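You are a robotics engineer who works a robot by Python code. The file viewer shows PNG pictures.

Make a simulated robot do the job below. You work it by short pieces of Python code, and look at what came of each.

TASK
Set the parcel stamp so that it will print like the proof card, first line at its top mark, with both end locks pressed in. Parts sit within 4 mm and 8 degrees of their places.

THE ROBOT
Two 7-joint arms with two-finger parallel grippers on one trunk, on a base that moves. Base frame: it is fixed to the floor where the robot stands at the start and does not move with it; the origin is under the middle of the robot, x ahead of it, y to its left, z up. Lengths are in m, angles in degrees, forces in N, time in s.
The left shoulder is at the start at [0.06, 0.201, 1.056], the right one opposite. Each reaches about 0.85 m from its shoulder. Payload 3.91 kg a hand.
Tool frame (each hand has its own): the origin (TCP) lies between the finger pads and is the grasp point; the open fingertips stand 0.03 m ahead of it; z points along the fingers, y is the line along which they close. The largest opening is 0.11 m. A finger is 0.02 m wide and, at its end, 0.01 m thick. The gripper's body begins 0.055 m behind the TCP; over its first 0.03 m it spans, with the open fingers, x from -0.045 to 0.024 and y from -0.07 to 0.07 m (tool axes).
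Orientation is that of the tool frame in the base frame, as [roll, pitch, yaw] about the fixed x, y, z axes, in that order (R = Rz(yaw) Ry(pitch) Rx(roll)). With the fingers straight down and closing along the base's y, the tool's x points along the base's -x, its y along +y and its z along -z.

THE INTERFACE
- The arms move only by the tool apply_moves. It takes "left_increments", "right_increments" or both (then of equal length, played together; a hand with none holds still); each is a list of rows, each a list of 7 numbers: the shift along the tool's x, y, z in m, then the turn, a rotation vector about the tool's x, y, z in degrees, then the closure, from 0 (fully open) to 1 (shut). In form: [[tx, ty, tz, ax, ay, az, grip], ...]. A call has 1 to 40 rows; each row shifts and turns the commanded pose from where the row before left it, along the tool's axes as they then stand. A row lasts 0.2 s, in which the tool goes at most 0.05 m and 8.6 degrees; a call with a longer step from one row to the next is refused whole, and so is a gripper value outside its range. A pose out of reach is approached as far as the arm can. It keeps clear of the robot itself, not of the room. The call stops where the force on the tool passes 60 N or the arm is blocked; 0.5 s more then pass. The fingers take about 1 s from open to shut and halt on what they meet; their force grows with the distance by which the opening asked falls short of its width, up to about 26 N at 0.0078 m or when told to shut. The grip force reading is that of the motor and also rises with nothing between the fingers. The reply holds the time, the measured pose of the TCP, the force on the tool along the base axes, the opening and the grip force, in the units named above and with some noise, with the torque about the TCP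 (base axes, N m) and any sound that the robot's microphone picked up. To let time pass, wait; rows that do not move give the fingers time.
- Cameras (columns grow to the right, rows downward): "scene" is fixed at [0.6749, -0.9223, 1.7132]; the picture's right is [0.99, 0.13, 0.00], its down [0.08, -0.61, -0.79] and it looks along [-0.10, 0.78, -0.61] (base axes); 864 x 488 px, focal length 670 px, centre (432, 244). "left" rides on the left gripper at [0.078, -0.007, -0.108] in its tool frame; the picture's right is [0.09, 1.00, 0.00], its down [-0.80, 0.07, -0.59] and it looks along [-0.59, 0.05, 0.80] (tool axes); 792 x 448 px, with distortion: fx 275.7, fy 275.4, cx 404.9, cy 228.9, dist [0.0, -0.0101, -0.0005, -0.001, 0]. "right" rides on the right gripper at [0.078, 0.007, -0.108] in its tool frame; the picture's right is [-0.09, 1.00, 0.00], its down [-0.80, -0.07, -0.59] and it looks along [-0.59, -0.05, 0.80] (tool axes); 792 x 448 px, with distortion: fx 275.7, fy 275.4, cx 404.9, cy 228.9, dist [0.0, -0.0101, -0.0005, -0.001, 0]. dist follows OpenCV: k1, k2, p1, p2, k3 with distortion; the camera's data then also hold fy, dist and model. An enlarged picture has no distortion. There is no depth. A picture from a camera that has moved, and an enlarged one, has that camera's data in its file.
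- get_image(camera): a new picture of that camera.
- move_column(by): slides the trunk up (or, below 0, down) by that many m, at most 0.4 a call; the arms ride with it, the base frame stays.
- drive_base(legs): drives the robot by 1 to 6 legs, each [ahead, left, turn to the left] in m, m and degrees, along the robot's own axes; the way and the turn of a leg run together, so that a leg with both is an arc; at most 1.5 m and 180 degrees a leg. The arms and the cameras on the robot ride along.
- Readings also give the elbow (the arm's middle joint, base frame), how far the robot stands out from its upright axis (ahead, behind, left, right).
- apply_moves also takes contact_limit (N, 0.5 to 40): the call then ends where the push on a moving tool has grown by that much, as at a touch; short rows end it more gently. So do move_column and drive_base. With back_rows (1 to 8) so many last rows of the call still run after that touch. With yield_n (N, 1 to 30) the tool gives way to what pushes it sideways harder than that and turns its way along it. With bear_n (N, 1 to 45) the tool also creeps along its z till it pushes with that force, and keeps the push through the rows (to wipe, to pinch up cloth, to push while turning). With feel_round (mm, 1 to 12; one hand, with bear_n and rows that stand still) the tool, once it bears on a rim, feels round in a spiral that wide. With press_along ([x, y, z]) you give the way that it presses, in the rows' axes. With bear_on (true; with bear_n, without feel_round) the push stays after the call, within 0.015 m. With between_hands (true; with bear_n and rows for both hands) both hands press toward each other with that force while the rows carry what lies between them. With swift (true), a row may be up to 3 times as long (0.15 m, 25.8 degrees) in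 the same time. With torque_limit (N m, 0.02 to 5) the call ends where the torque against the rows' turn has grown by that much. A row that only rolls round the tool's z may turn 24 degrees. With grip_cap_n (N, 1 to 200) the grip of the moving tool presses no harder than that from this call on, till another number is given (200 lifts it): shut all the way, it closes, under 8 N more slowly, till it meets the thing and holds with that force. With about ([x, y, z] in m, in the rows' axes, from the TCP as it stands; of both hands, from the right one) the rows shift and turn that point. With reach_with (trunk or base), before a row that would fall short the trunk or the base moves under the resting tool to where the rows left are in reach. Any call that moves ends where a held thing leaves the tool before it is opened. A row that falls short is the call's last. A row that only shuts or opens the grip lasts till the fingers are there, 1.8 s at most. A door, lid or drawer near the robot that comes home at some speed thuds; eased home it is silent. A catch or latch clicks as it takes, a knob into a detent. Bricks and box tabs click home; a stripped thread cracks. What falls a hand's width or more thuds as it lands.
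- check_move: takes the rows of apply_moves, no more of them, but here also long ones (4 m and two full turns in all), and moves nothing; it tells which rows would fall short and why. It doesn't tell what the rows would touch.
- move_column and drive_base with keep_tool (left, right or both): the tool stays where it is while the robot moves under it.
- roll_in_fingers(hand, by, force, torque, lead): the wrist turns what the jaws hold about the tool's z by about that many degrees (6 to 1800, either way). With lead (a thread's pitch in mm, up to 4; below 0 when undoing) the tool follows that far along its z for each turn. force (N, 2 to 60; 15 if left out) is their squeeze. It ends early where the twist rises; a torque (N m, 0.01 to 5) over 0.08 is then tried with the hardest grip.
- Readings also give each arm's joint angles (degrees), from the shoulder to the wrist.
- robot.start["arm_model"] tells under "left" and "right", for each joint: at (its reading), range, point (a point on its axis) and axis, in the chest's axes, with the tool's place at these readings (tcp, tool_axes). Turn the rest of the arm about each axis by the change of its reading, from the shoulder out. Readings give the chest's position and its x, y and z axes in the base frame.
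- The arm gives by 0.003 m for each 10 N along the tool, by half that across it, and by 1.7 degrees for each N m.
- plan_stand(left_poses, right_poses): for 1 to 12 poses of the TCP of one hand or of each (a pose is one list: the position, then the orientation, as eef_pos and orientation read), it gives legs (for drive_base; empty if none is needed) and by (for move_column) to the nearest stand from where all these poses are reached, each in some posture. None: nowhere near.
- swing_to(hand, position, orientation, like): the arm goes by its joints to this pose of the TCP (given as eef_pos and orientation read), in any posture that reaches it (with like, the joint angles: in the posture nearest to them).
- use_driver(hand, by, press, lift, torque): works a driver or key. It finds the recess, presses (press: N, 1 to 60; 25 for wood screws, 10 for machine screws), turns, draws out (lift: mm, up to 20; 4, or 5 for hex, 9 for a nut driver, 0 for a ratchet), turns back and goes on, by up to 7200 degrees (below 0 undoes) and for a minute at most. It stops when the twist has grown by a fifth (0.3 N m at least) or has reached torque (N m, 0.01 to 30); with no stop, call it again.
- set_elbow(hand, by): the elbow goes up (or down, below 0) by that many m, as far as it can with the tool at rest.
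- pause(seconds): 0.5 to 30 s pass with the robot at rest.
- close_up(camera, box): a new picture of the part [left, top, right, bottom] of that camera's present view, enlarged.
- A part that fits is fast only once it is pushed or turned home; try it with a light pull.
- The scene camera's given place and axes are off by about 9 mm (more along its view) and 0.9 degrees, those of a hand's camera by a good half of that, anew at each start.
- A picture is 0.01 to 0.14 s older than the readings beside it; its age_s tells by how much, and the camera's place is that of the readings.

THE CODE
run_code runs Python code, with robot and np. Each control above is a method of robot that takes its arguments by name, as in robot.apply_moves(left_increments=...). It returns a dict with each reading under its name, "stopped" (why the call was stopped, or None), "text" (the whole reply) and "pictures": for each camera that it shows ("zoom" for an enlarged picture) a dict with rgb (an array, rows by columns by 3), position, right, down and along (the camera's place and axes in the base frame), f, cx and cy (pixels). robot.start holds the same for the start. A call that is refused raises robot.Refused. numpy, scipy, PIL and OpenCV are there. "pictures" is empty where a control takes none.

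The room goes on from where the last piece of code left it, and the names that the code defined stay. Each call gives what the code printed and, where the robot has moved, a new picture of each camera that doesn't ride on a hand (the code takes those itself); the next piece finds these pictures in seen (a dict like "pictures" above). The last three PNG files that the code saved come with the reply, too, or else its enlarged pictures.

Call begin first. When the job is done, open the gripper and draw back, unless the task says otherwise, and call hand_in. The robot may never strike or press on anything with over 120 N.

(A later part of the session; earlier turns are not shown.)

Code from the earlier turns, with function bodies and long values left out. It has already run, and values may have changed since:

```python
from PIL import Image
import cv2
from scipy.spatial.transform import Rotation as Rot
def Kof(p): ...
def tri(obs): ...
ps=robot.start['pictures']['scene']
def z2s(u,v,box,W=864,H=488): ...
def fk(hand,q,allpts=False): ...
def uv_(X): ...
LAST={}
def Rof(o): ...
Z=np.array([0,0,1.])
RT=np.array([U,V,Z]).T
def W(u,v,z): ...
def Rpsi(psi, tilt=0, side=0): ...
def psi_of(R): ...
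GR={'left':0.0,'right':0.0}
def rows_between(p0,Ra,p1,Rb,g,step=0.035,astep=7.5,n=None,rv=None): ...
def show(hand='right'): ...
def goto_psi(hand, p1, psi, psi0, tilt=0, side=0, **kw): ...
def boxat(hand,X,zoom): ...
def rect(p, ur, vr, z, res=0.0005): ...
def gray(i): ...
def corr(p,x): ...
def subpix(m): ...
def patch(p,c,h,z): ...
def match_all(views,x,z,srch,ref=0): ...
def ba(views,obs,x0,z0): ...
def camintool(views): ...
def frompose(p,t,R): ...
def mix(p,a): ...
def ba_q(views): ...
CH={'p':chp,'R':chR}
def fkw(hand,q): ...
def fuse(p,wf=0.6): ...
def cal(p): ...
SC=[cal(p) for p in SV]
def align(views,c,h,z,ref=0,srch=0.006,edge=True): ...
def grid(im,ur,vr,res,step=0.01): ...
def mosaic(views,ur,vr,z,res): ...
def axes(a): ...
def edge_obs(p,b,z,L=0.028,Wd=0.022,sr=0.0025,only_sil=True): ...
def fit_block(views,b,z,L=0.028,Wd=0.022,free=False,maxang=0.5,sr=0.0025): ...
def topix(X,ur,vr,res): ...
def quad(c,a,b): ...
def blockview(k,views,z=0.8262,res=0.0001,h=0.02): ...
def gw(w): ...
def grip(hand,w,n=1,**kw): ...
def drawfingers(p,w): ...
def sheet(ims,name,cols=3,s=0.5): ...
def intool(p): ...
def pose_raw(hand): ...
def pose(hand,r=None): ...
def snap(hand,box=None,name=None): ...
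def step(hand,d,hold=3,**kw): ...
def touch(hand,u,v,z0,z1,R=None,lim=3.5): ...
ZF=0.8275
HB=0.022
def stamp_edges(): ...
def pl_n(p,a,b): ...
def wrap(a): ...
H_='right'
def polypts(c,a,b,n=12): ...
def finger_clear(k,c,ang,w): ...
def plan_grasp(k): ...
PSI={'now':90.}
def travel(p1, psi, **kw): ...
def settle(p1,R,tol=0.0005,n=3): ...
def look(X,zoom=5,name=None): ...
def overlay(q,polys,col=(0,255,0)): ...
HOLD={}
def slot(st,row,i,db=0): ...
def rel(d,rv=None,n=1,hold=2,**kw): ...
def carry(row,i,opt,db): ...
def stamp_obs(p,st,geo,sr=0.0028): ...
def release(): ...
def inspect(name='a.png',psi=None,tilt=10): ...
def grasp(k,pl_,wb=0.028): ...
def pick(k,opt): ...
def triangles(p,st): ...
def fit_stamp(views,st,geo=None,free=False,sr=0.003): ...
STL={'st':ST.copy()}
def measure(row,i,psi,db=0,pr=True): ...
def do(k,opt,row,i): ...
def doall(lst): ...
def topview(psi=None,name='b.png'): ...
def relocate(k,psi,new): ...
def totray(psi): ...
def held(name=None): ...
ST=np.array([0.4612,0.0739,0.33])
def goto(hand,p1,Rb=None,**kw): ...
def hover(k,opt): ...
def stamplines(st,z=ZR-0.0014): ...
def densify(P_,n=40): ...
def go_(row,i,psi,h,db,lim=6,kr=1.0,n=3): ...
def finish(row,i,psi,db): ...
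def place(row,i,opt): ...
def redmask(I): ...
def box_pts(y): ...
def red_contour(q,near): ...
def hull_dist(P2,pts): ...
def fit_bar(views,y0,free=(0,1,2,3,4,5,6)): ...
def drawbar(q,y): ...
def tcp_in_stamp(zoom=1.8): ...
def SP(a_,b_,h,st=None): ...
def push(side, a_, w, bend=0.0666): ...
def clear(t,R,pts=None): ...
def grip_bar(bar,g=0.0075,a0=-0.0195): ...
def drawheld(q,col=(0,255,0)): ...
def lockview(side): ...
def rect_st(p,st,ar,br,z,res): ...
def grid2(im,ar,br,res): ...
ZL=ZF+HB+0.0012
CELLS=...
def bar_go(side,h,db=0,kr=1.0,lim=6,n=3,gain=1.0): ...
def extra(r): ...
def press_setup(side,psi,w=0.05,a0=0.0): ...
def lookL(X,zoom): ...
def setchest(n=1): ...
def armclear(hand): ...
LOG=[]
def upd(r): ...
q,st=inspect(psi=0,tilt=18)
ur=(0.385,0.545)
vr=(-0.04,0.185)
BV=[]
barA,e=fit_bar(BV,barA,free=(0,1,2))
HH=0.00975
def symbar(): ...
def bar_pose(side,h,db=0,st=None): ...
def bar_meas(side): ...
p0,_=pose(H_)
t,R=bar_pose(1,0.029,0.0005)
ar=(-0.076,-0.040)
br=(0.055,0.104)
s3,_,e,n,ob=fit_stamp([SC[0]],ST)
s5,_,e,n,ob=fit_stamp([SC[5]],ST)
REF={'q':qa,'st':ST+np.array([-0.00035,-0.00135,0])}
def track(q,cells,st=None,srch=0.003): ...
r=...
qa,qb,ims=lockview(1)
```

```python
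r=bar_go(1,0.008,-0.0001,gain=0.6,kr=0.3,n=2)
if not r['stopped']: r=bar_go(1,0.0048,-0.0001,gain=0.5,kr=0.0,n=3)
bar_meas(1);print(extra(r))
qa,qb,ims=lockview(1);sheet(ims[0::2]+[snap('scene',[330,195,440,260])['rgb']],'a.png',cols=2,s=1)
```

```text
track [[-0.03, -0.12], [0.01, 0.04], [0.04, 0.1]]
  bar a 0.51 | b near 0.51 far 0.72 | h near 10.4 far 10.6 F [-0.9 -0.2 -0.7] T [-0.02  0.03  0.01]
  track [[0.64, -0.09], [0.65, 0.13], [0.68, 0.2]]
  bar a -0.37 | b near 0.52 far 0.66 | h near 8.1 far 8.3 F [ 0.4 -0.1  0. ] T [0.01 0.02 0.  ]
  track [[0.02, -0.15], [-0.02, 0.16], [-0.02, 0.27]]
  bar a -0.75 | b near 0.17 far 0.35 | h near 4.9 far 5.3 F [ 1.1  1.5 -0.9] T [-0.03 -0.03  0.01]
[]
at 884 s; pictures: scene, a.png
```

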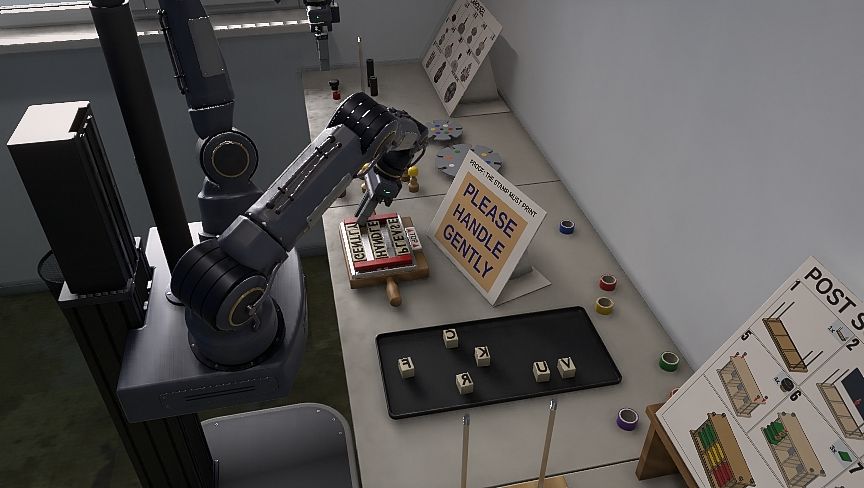

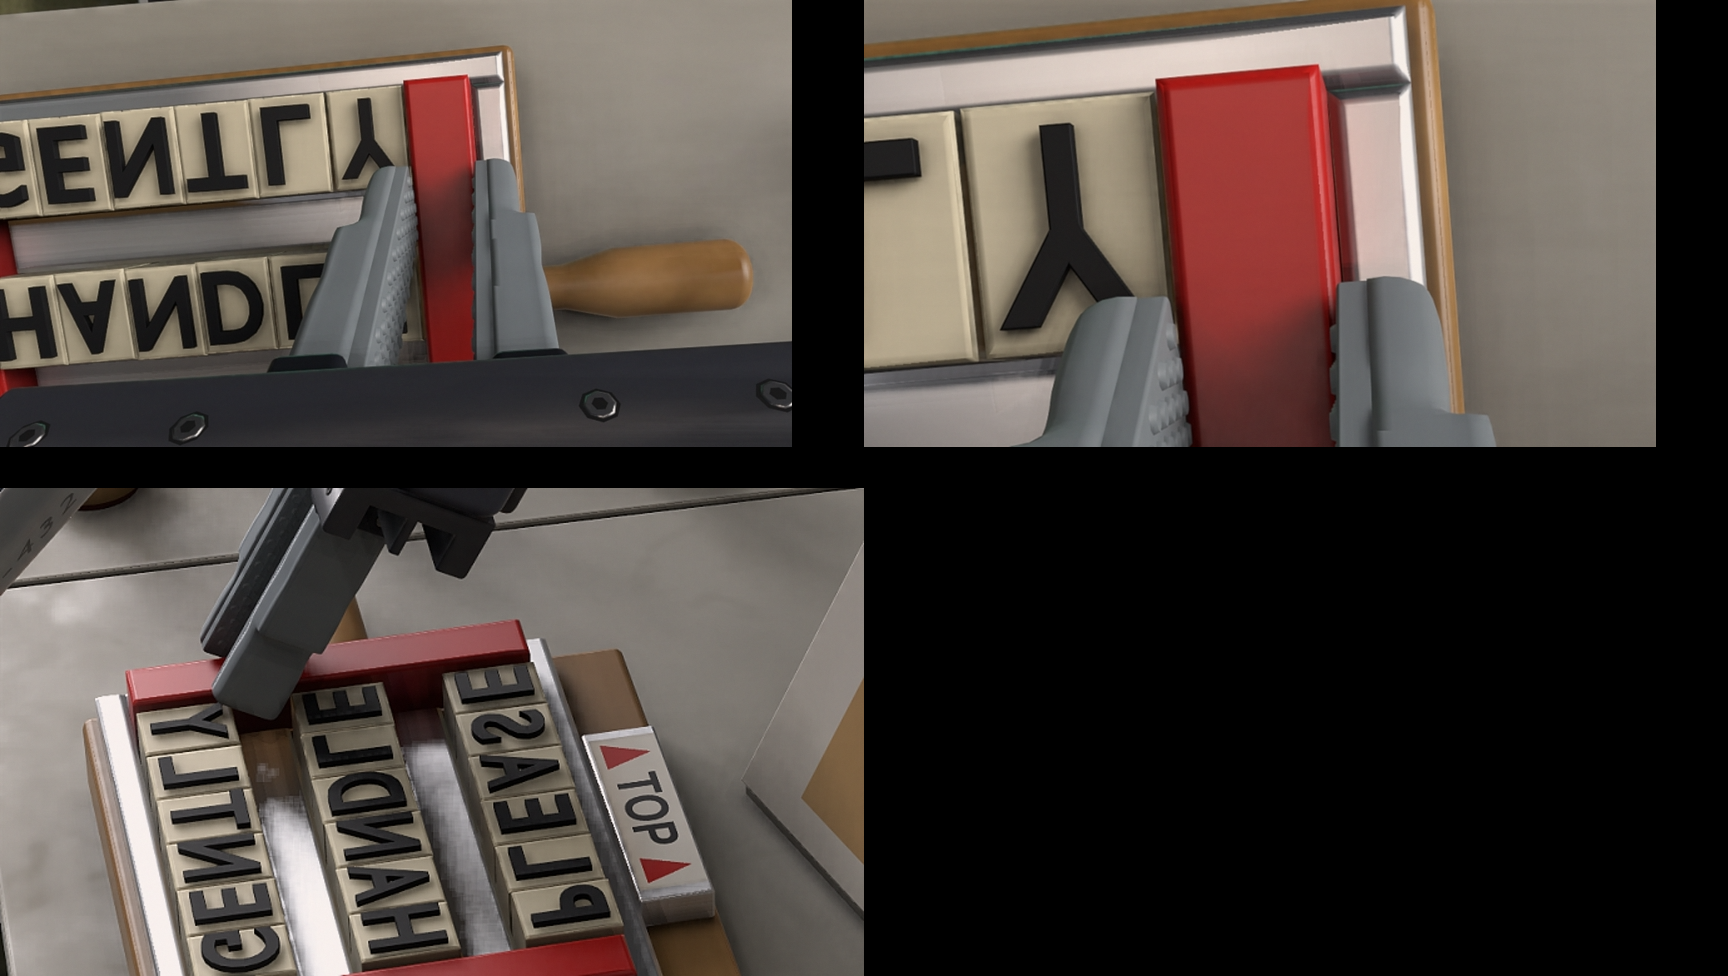

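```python
r=grip(H_,0.0235,3);print(extra(r))
r=rel(Z*0.012,n=3,hold=0,contact_limit=6);print(extra(r));rel(Z*0.04,n=2,hold=2)
s1=snap('scene',[330,195,440,260])
goto(H_,SP(0,0.0795,0.10,ST),Rpsi(0.33),quiet=True);PSI['now']=0
q=press_setup(1,-90)
ims=[s1['rgb'],q['rgb']]
for i in range(20):
    r=rel(-Z*0.001,n=1,hold=3);t,_=pose(H_);fz=r['right_force'][2]
    print(i,'tip h %.1f'%((t[2]-0.03-ZF)*1000),'F',(RT.T@r['right_force']).round(1),'T',(RT.T@r['right_torque']).round(2),extra(r))
    if fz>24: break
ims+=[look(SP(0,0.077,0.015),2.5)['rgb'],snap('scene',[330,195,440,260])['rgb']];sheet(ims,'a.png',cols=2,s=1)
```

```text
[]
[]
  tip a,b,h [ 1.4 80.8 32.4] [2 6] 0.01 st [-1.3 -0.2 -0.3] F [-0.8 -0.2  0.2]
  tip a,b,h [ 0.1 79.8 24.7] [2 5] 0.0 st [-1.  -0.9 -0. ] F [-0.7 -0.5 -0.3]
0 tip h 24.1 F [ 0.2 -0.4  0.1] T [ 0.01 -0.   -0.02] []
1 tip h 23.3 F [-0.3 -0.3  0.5] T [-0.01  0.01 -0.02] []
2 tip h 21.0 F [-0.2  0.8 -0.3] T [-0.   -0.01 -0.01] []
3 tip h 21.0 F [0.1 0.2 0.3] T [-0.03 -0.01  0.03] []
4 tip h 20.0 F [-0.2 -0.2  2.3] T [-0.04  0.07  0.  ] ['heard: snap']
5 tip h 20.4 F [ 0.1 -0.3  2.6] T [-0.    0.05  0.  ] []
6 tip h 20.3 F [ 1.8 -2.   7.6] T [-0.05  0.1  -0.01] []
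7 tip h 20.1 F [ 0.1 -4.   7.7] T [-0.08  0.07  0.02] []
8 tip h 20.1 F [-0.2 -4.5  9.5] T [-0.1   0.08  0.04] []
9 tip h 20.4 F [-0.3 -4.8 12.2] T [-0.09  0.06  0.03] []
10 tip h 19.7 F [ 0.3 -2.8 14.1] T [-0.11  0.07  0.01] []
11 tip h 19.7 F [ 0.4 -2.7 15.8] T [-0.15  0.12  0.01] []
12 tip h 20.0 F [ 0.7 -3.7 17.9] T [-0.18  0.13  0.01] []
13 tip h 20.3 F [-0.8 -5.1 20.1] T [-0.17  0.15  0.03] []
14 tip h 19.7 F [ 0.3 -4.  23.4] T [-0.17  0.19  0.04] []
15 tip h 19.7 F [-0.6 -3.7 25.3] T [-0.22  0.18  0.05] []
at 907 s; pictures: scene, a.png
```

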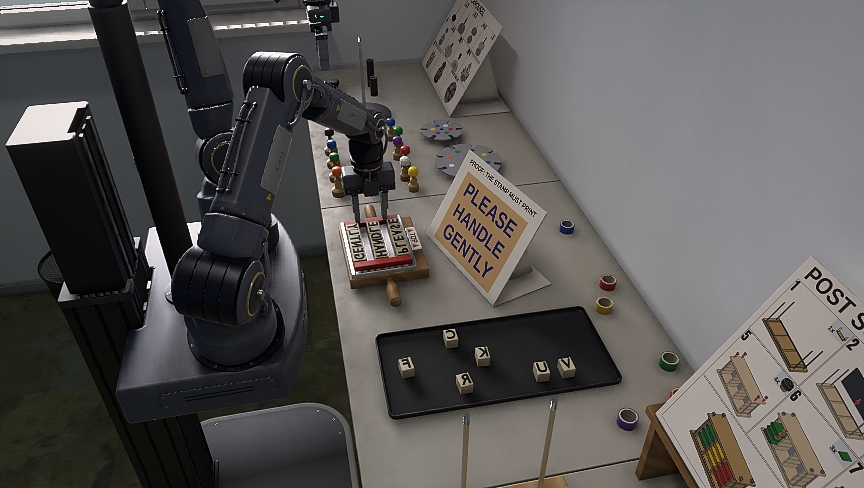

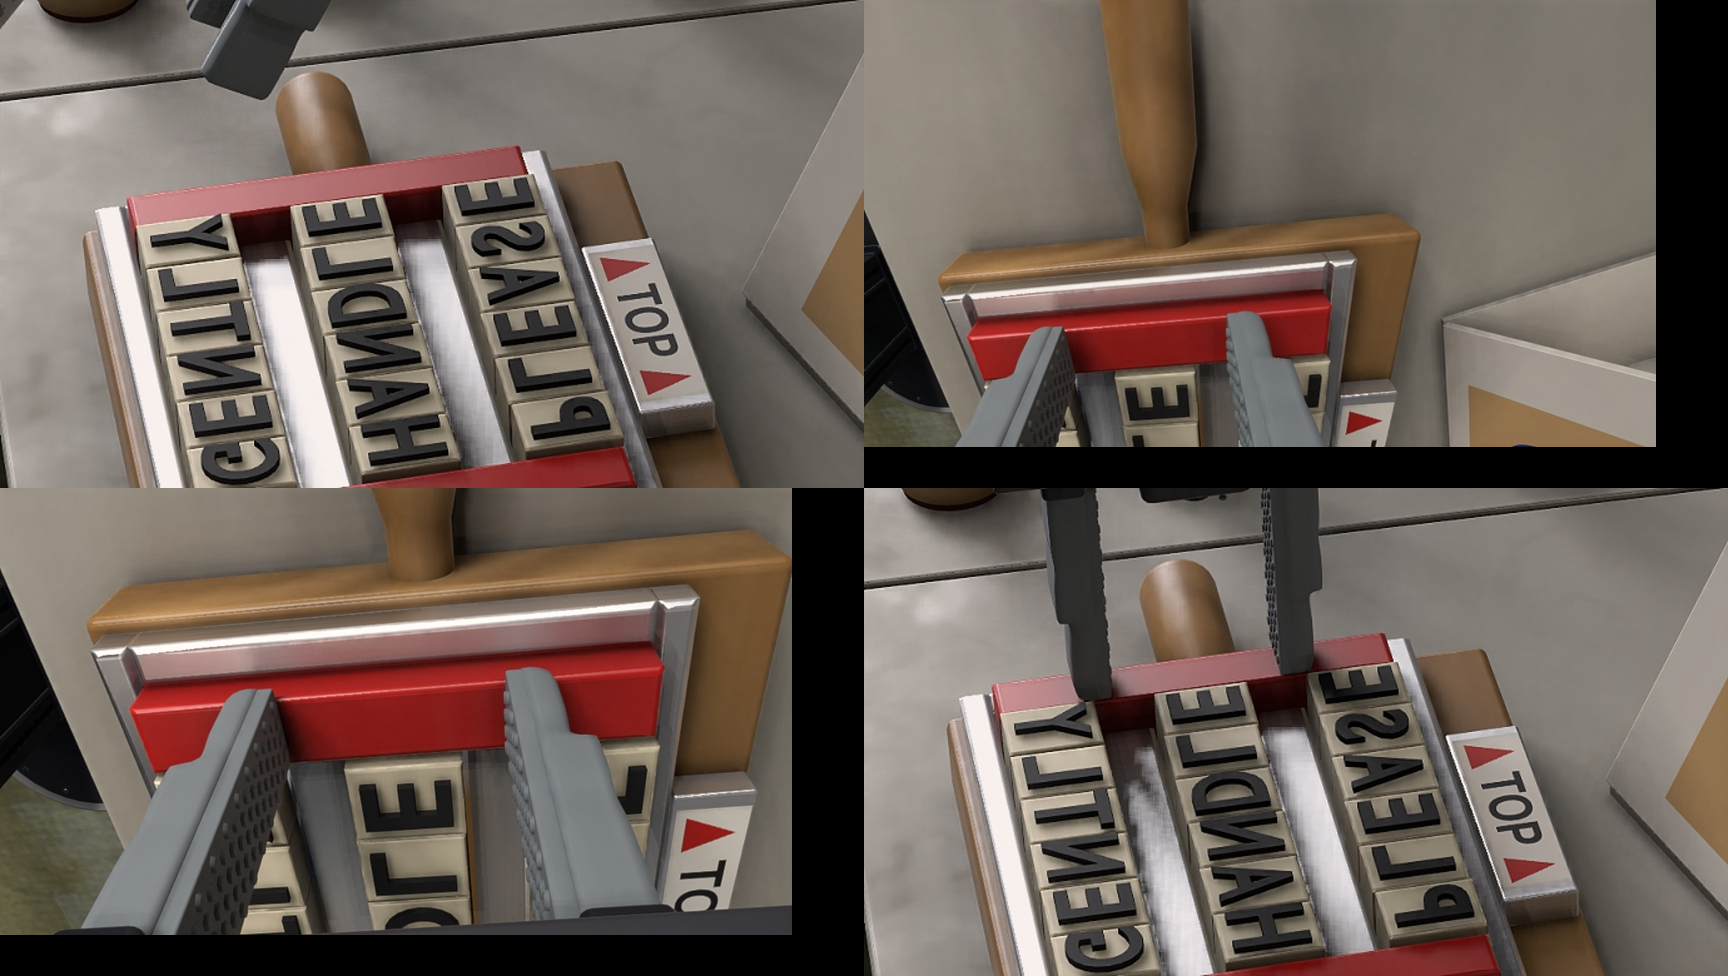

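```python
r=rel(Z*0.014,n=4,hold=0);print(extra(r));r=rel(Z*0.05,n=2,hold=1);print(extra(r))
travel(SP(0,0.03,0.13,ST),0,quiet=True)
q,st=inspect(psi=0,tilt=20);st[2]=ST[2]
ar=(-0.078,0.098);br=(-0.105,0.105)
I=rect_st(q,st,ar,br,ZF+HB,0.0002)
sheet([I,I[:,::-1]],'a.png',cols=2,s=0.8)
for row in range(3):
    out=[]
    for i in range(6):
        a0=0.04606*(1-row);b0=(i-2.5)*0.0225
        P_=gray(rect_st(q,st,(a0-0.0135,a0+0.0135),(b0-0.0102,b0+0.0102),ZF+HB+0.0012,0.0001));m=(P_<0.5*(np.percentile(P_,10)+np.percentile(P_,90))*0.8).astype(np.uint8)
        m=cv2.morphologyEx(m,cv2.MORPH_OPEN,np.ones((13,13),np.uint8));ys,xs=np.nonzero(m)
        out.append((round(13.5-(ys.min()+ys.max())/20,1),round(10.2-(xs.min()+xs.max())/20,1)))
    print(row,[(float(a),float(b)) for a,b in out])
goto(H_,W(0.44,-0.08,1.04),Rpsi(0),quiet=True);goto(H_,W(0.40,-0.26,1.14),Rpsi(0));upd(robot.pause(seconds=2))
s=snap('scene');sheet([ps['rgb'],s['rgb']],'b.png',cols=1,s=1)
snap('scene',[320,185,460,310],'c.png');print(LAST['left_gripper_width'],LAST['right_gripper_width'])
```

```text
[]
[]
stamp [-0.1   0.26 -0.33] 0.06 [ 4 19]
0 [(0.8, -0.1), (0.1, -0.3), (0.1, -0.4), (0.4, -0.6), (0.6, -1.2), (1.6, 0.9)]
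1 [(0.1, 0.1), (-0.2, -0.2), (0.2, -0.8), (-0.1, -1.2), (-0.1, -1.2), (1.5, 0.9)]
2 [(0.0, 0.4), (0.2, -0.1), (0.2, -0.6), (0.4, -1.1), (0.3, -1.3), (0.4, -0.9)]
right uvz [ 0.4008 -0.26    1.138 ] psi -0.2 zaxis [ 0.    -0.002 -1.   ] F [0.4, -0.2, 0.1] w 0.1093 gf 0.0 q [-30.7, -10.2, -4.1, 112.4, -18.7, 87.3, 29.5] stop None t 916.8
0.11 0.1093
at 919 s; pictures: scene, a.png, b.png, c.png
```

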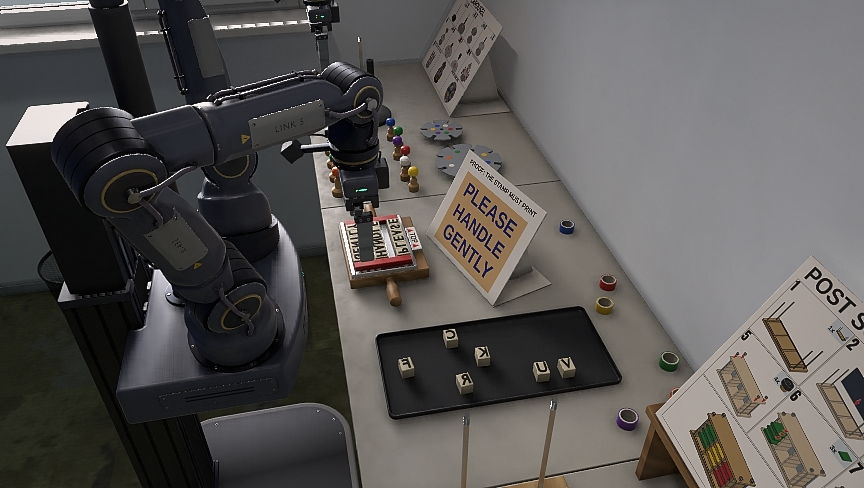

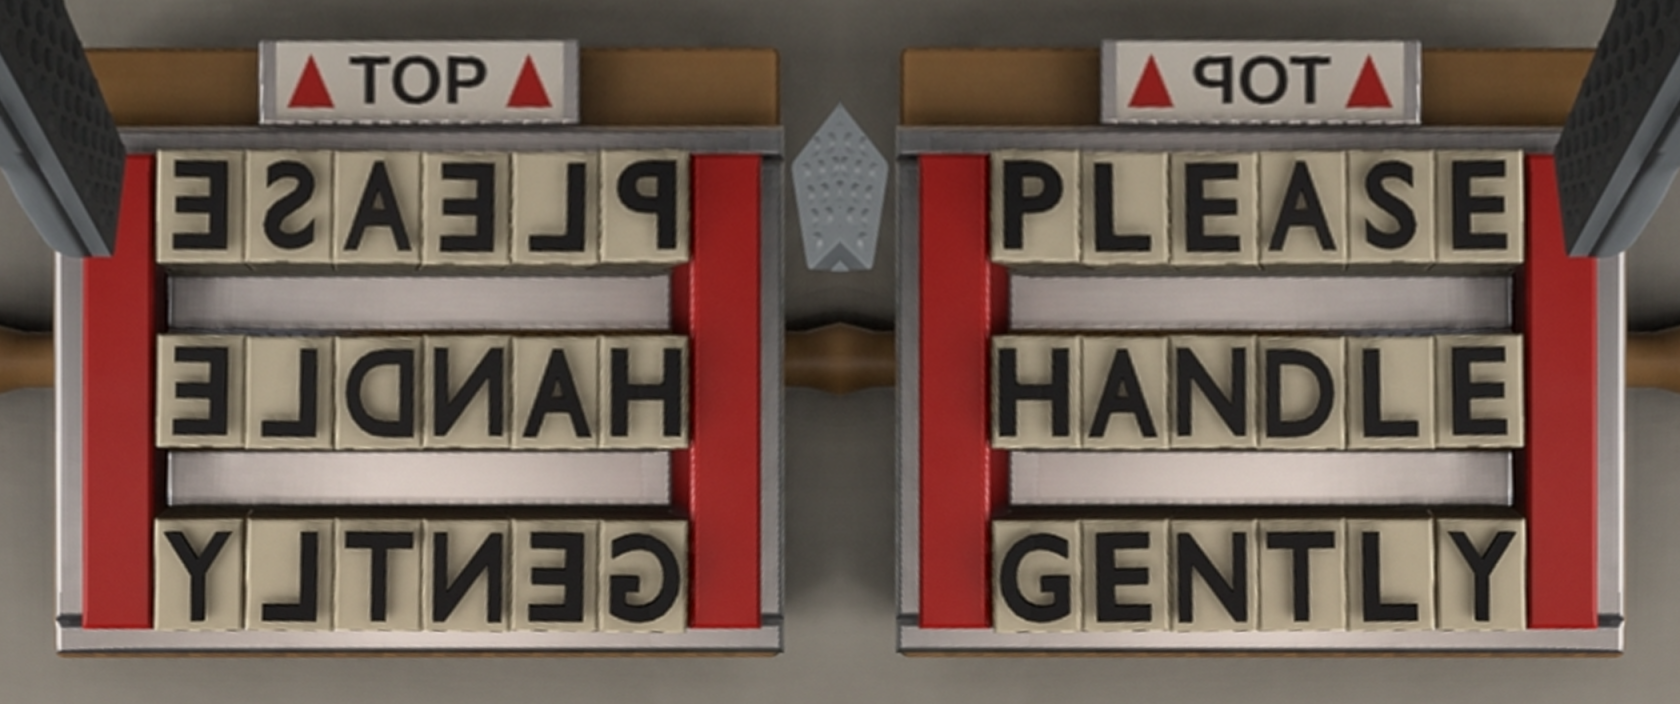

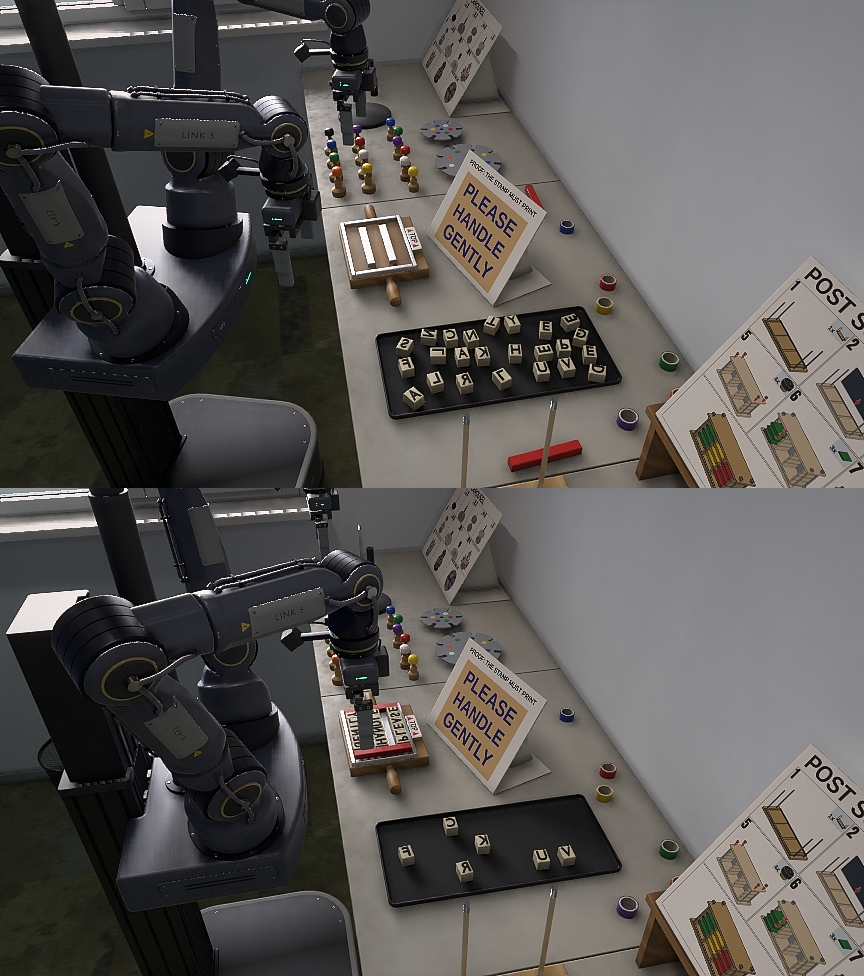

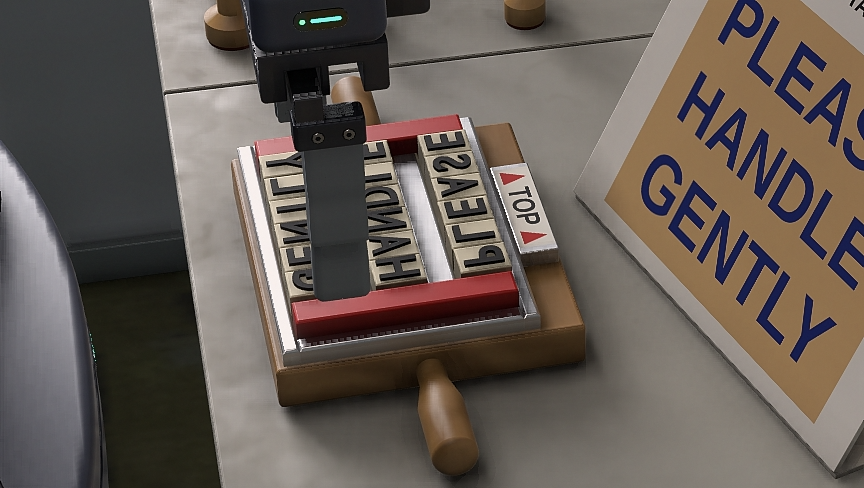

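Request:
hand_in()

```text
Handed in.
```

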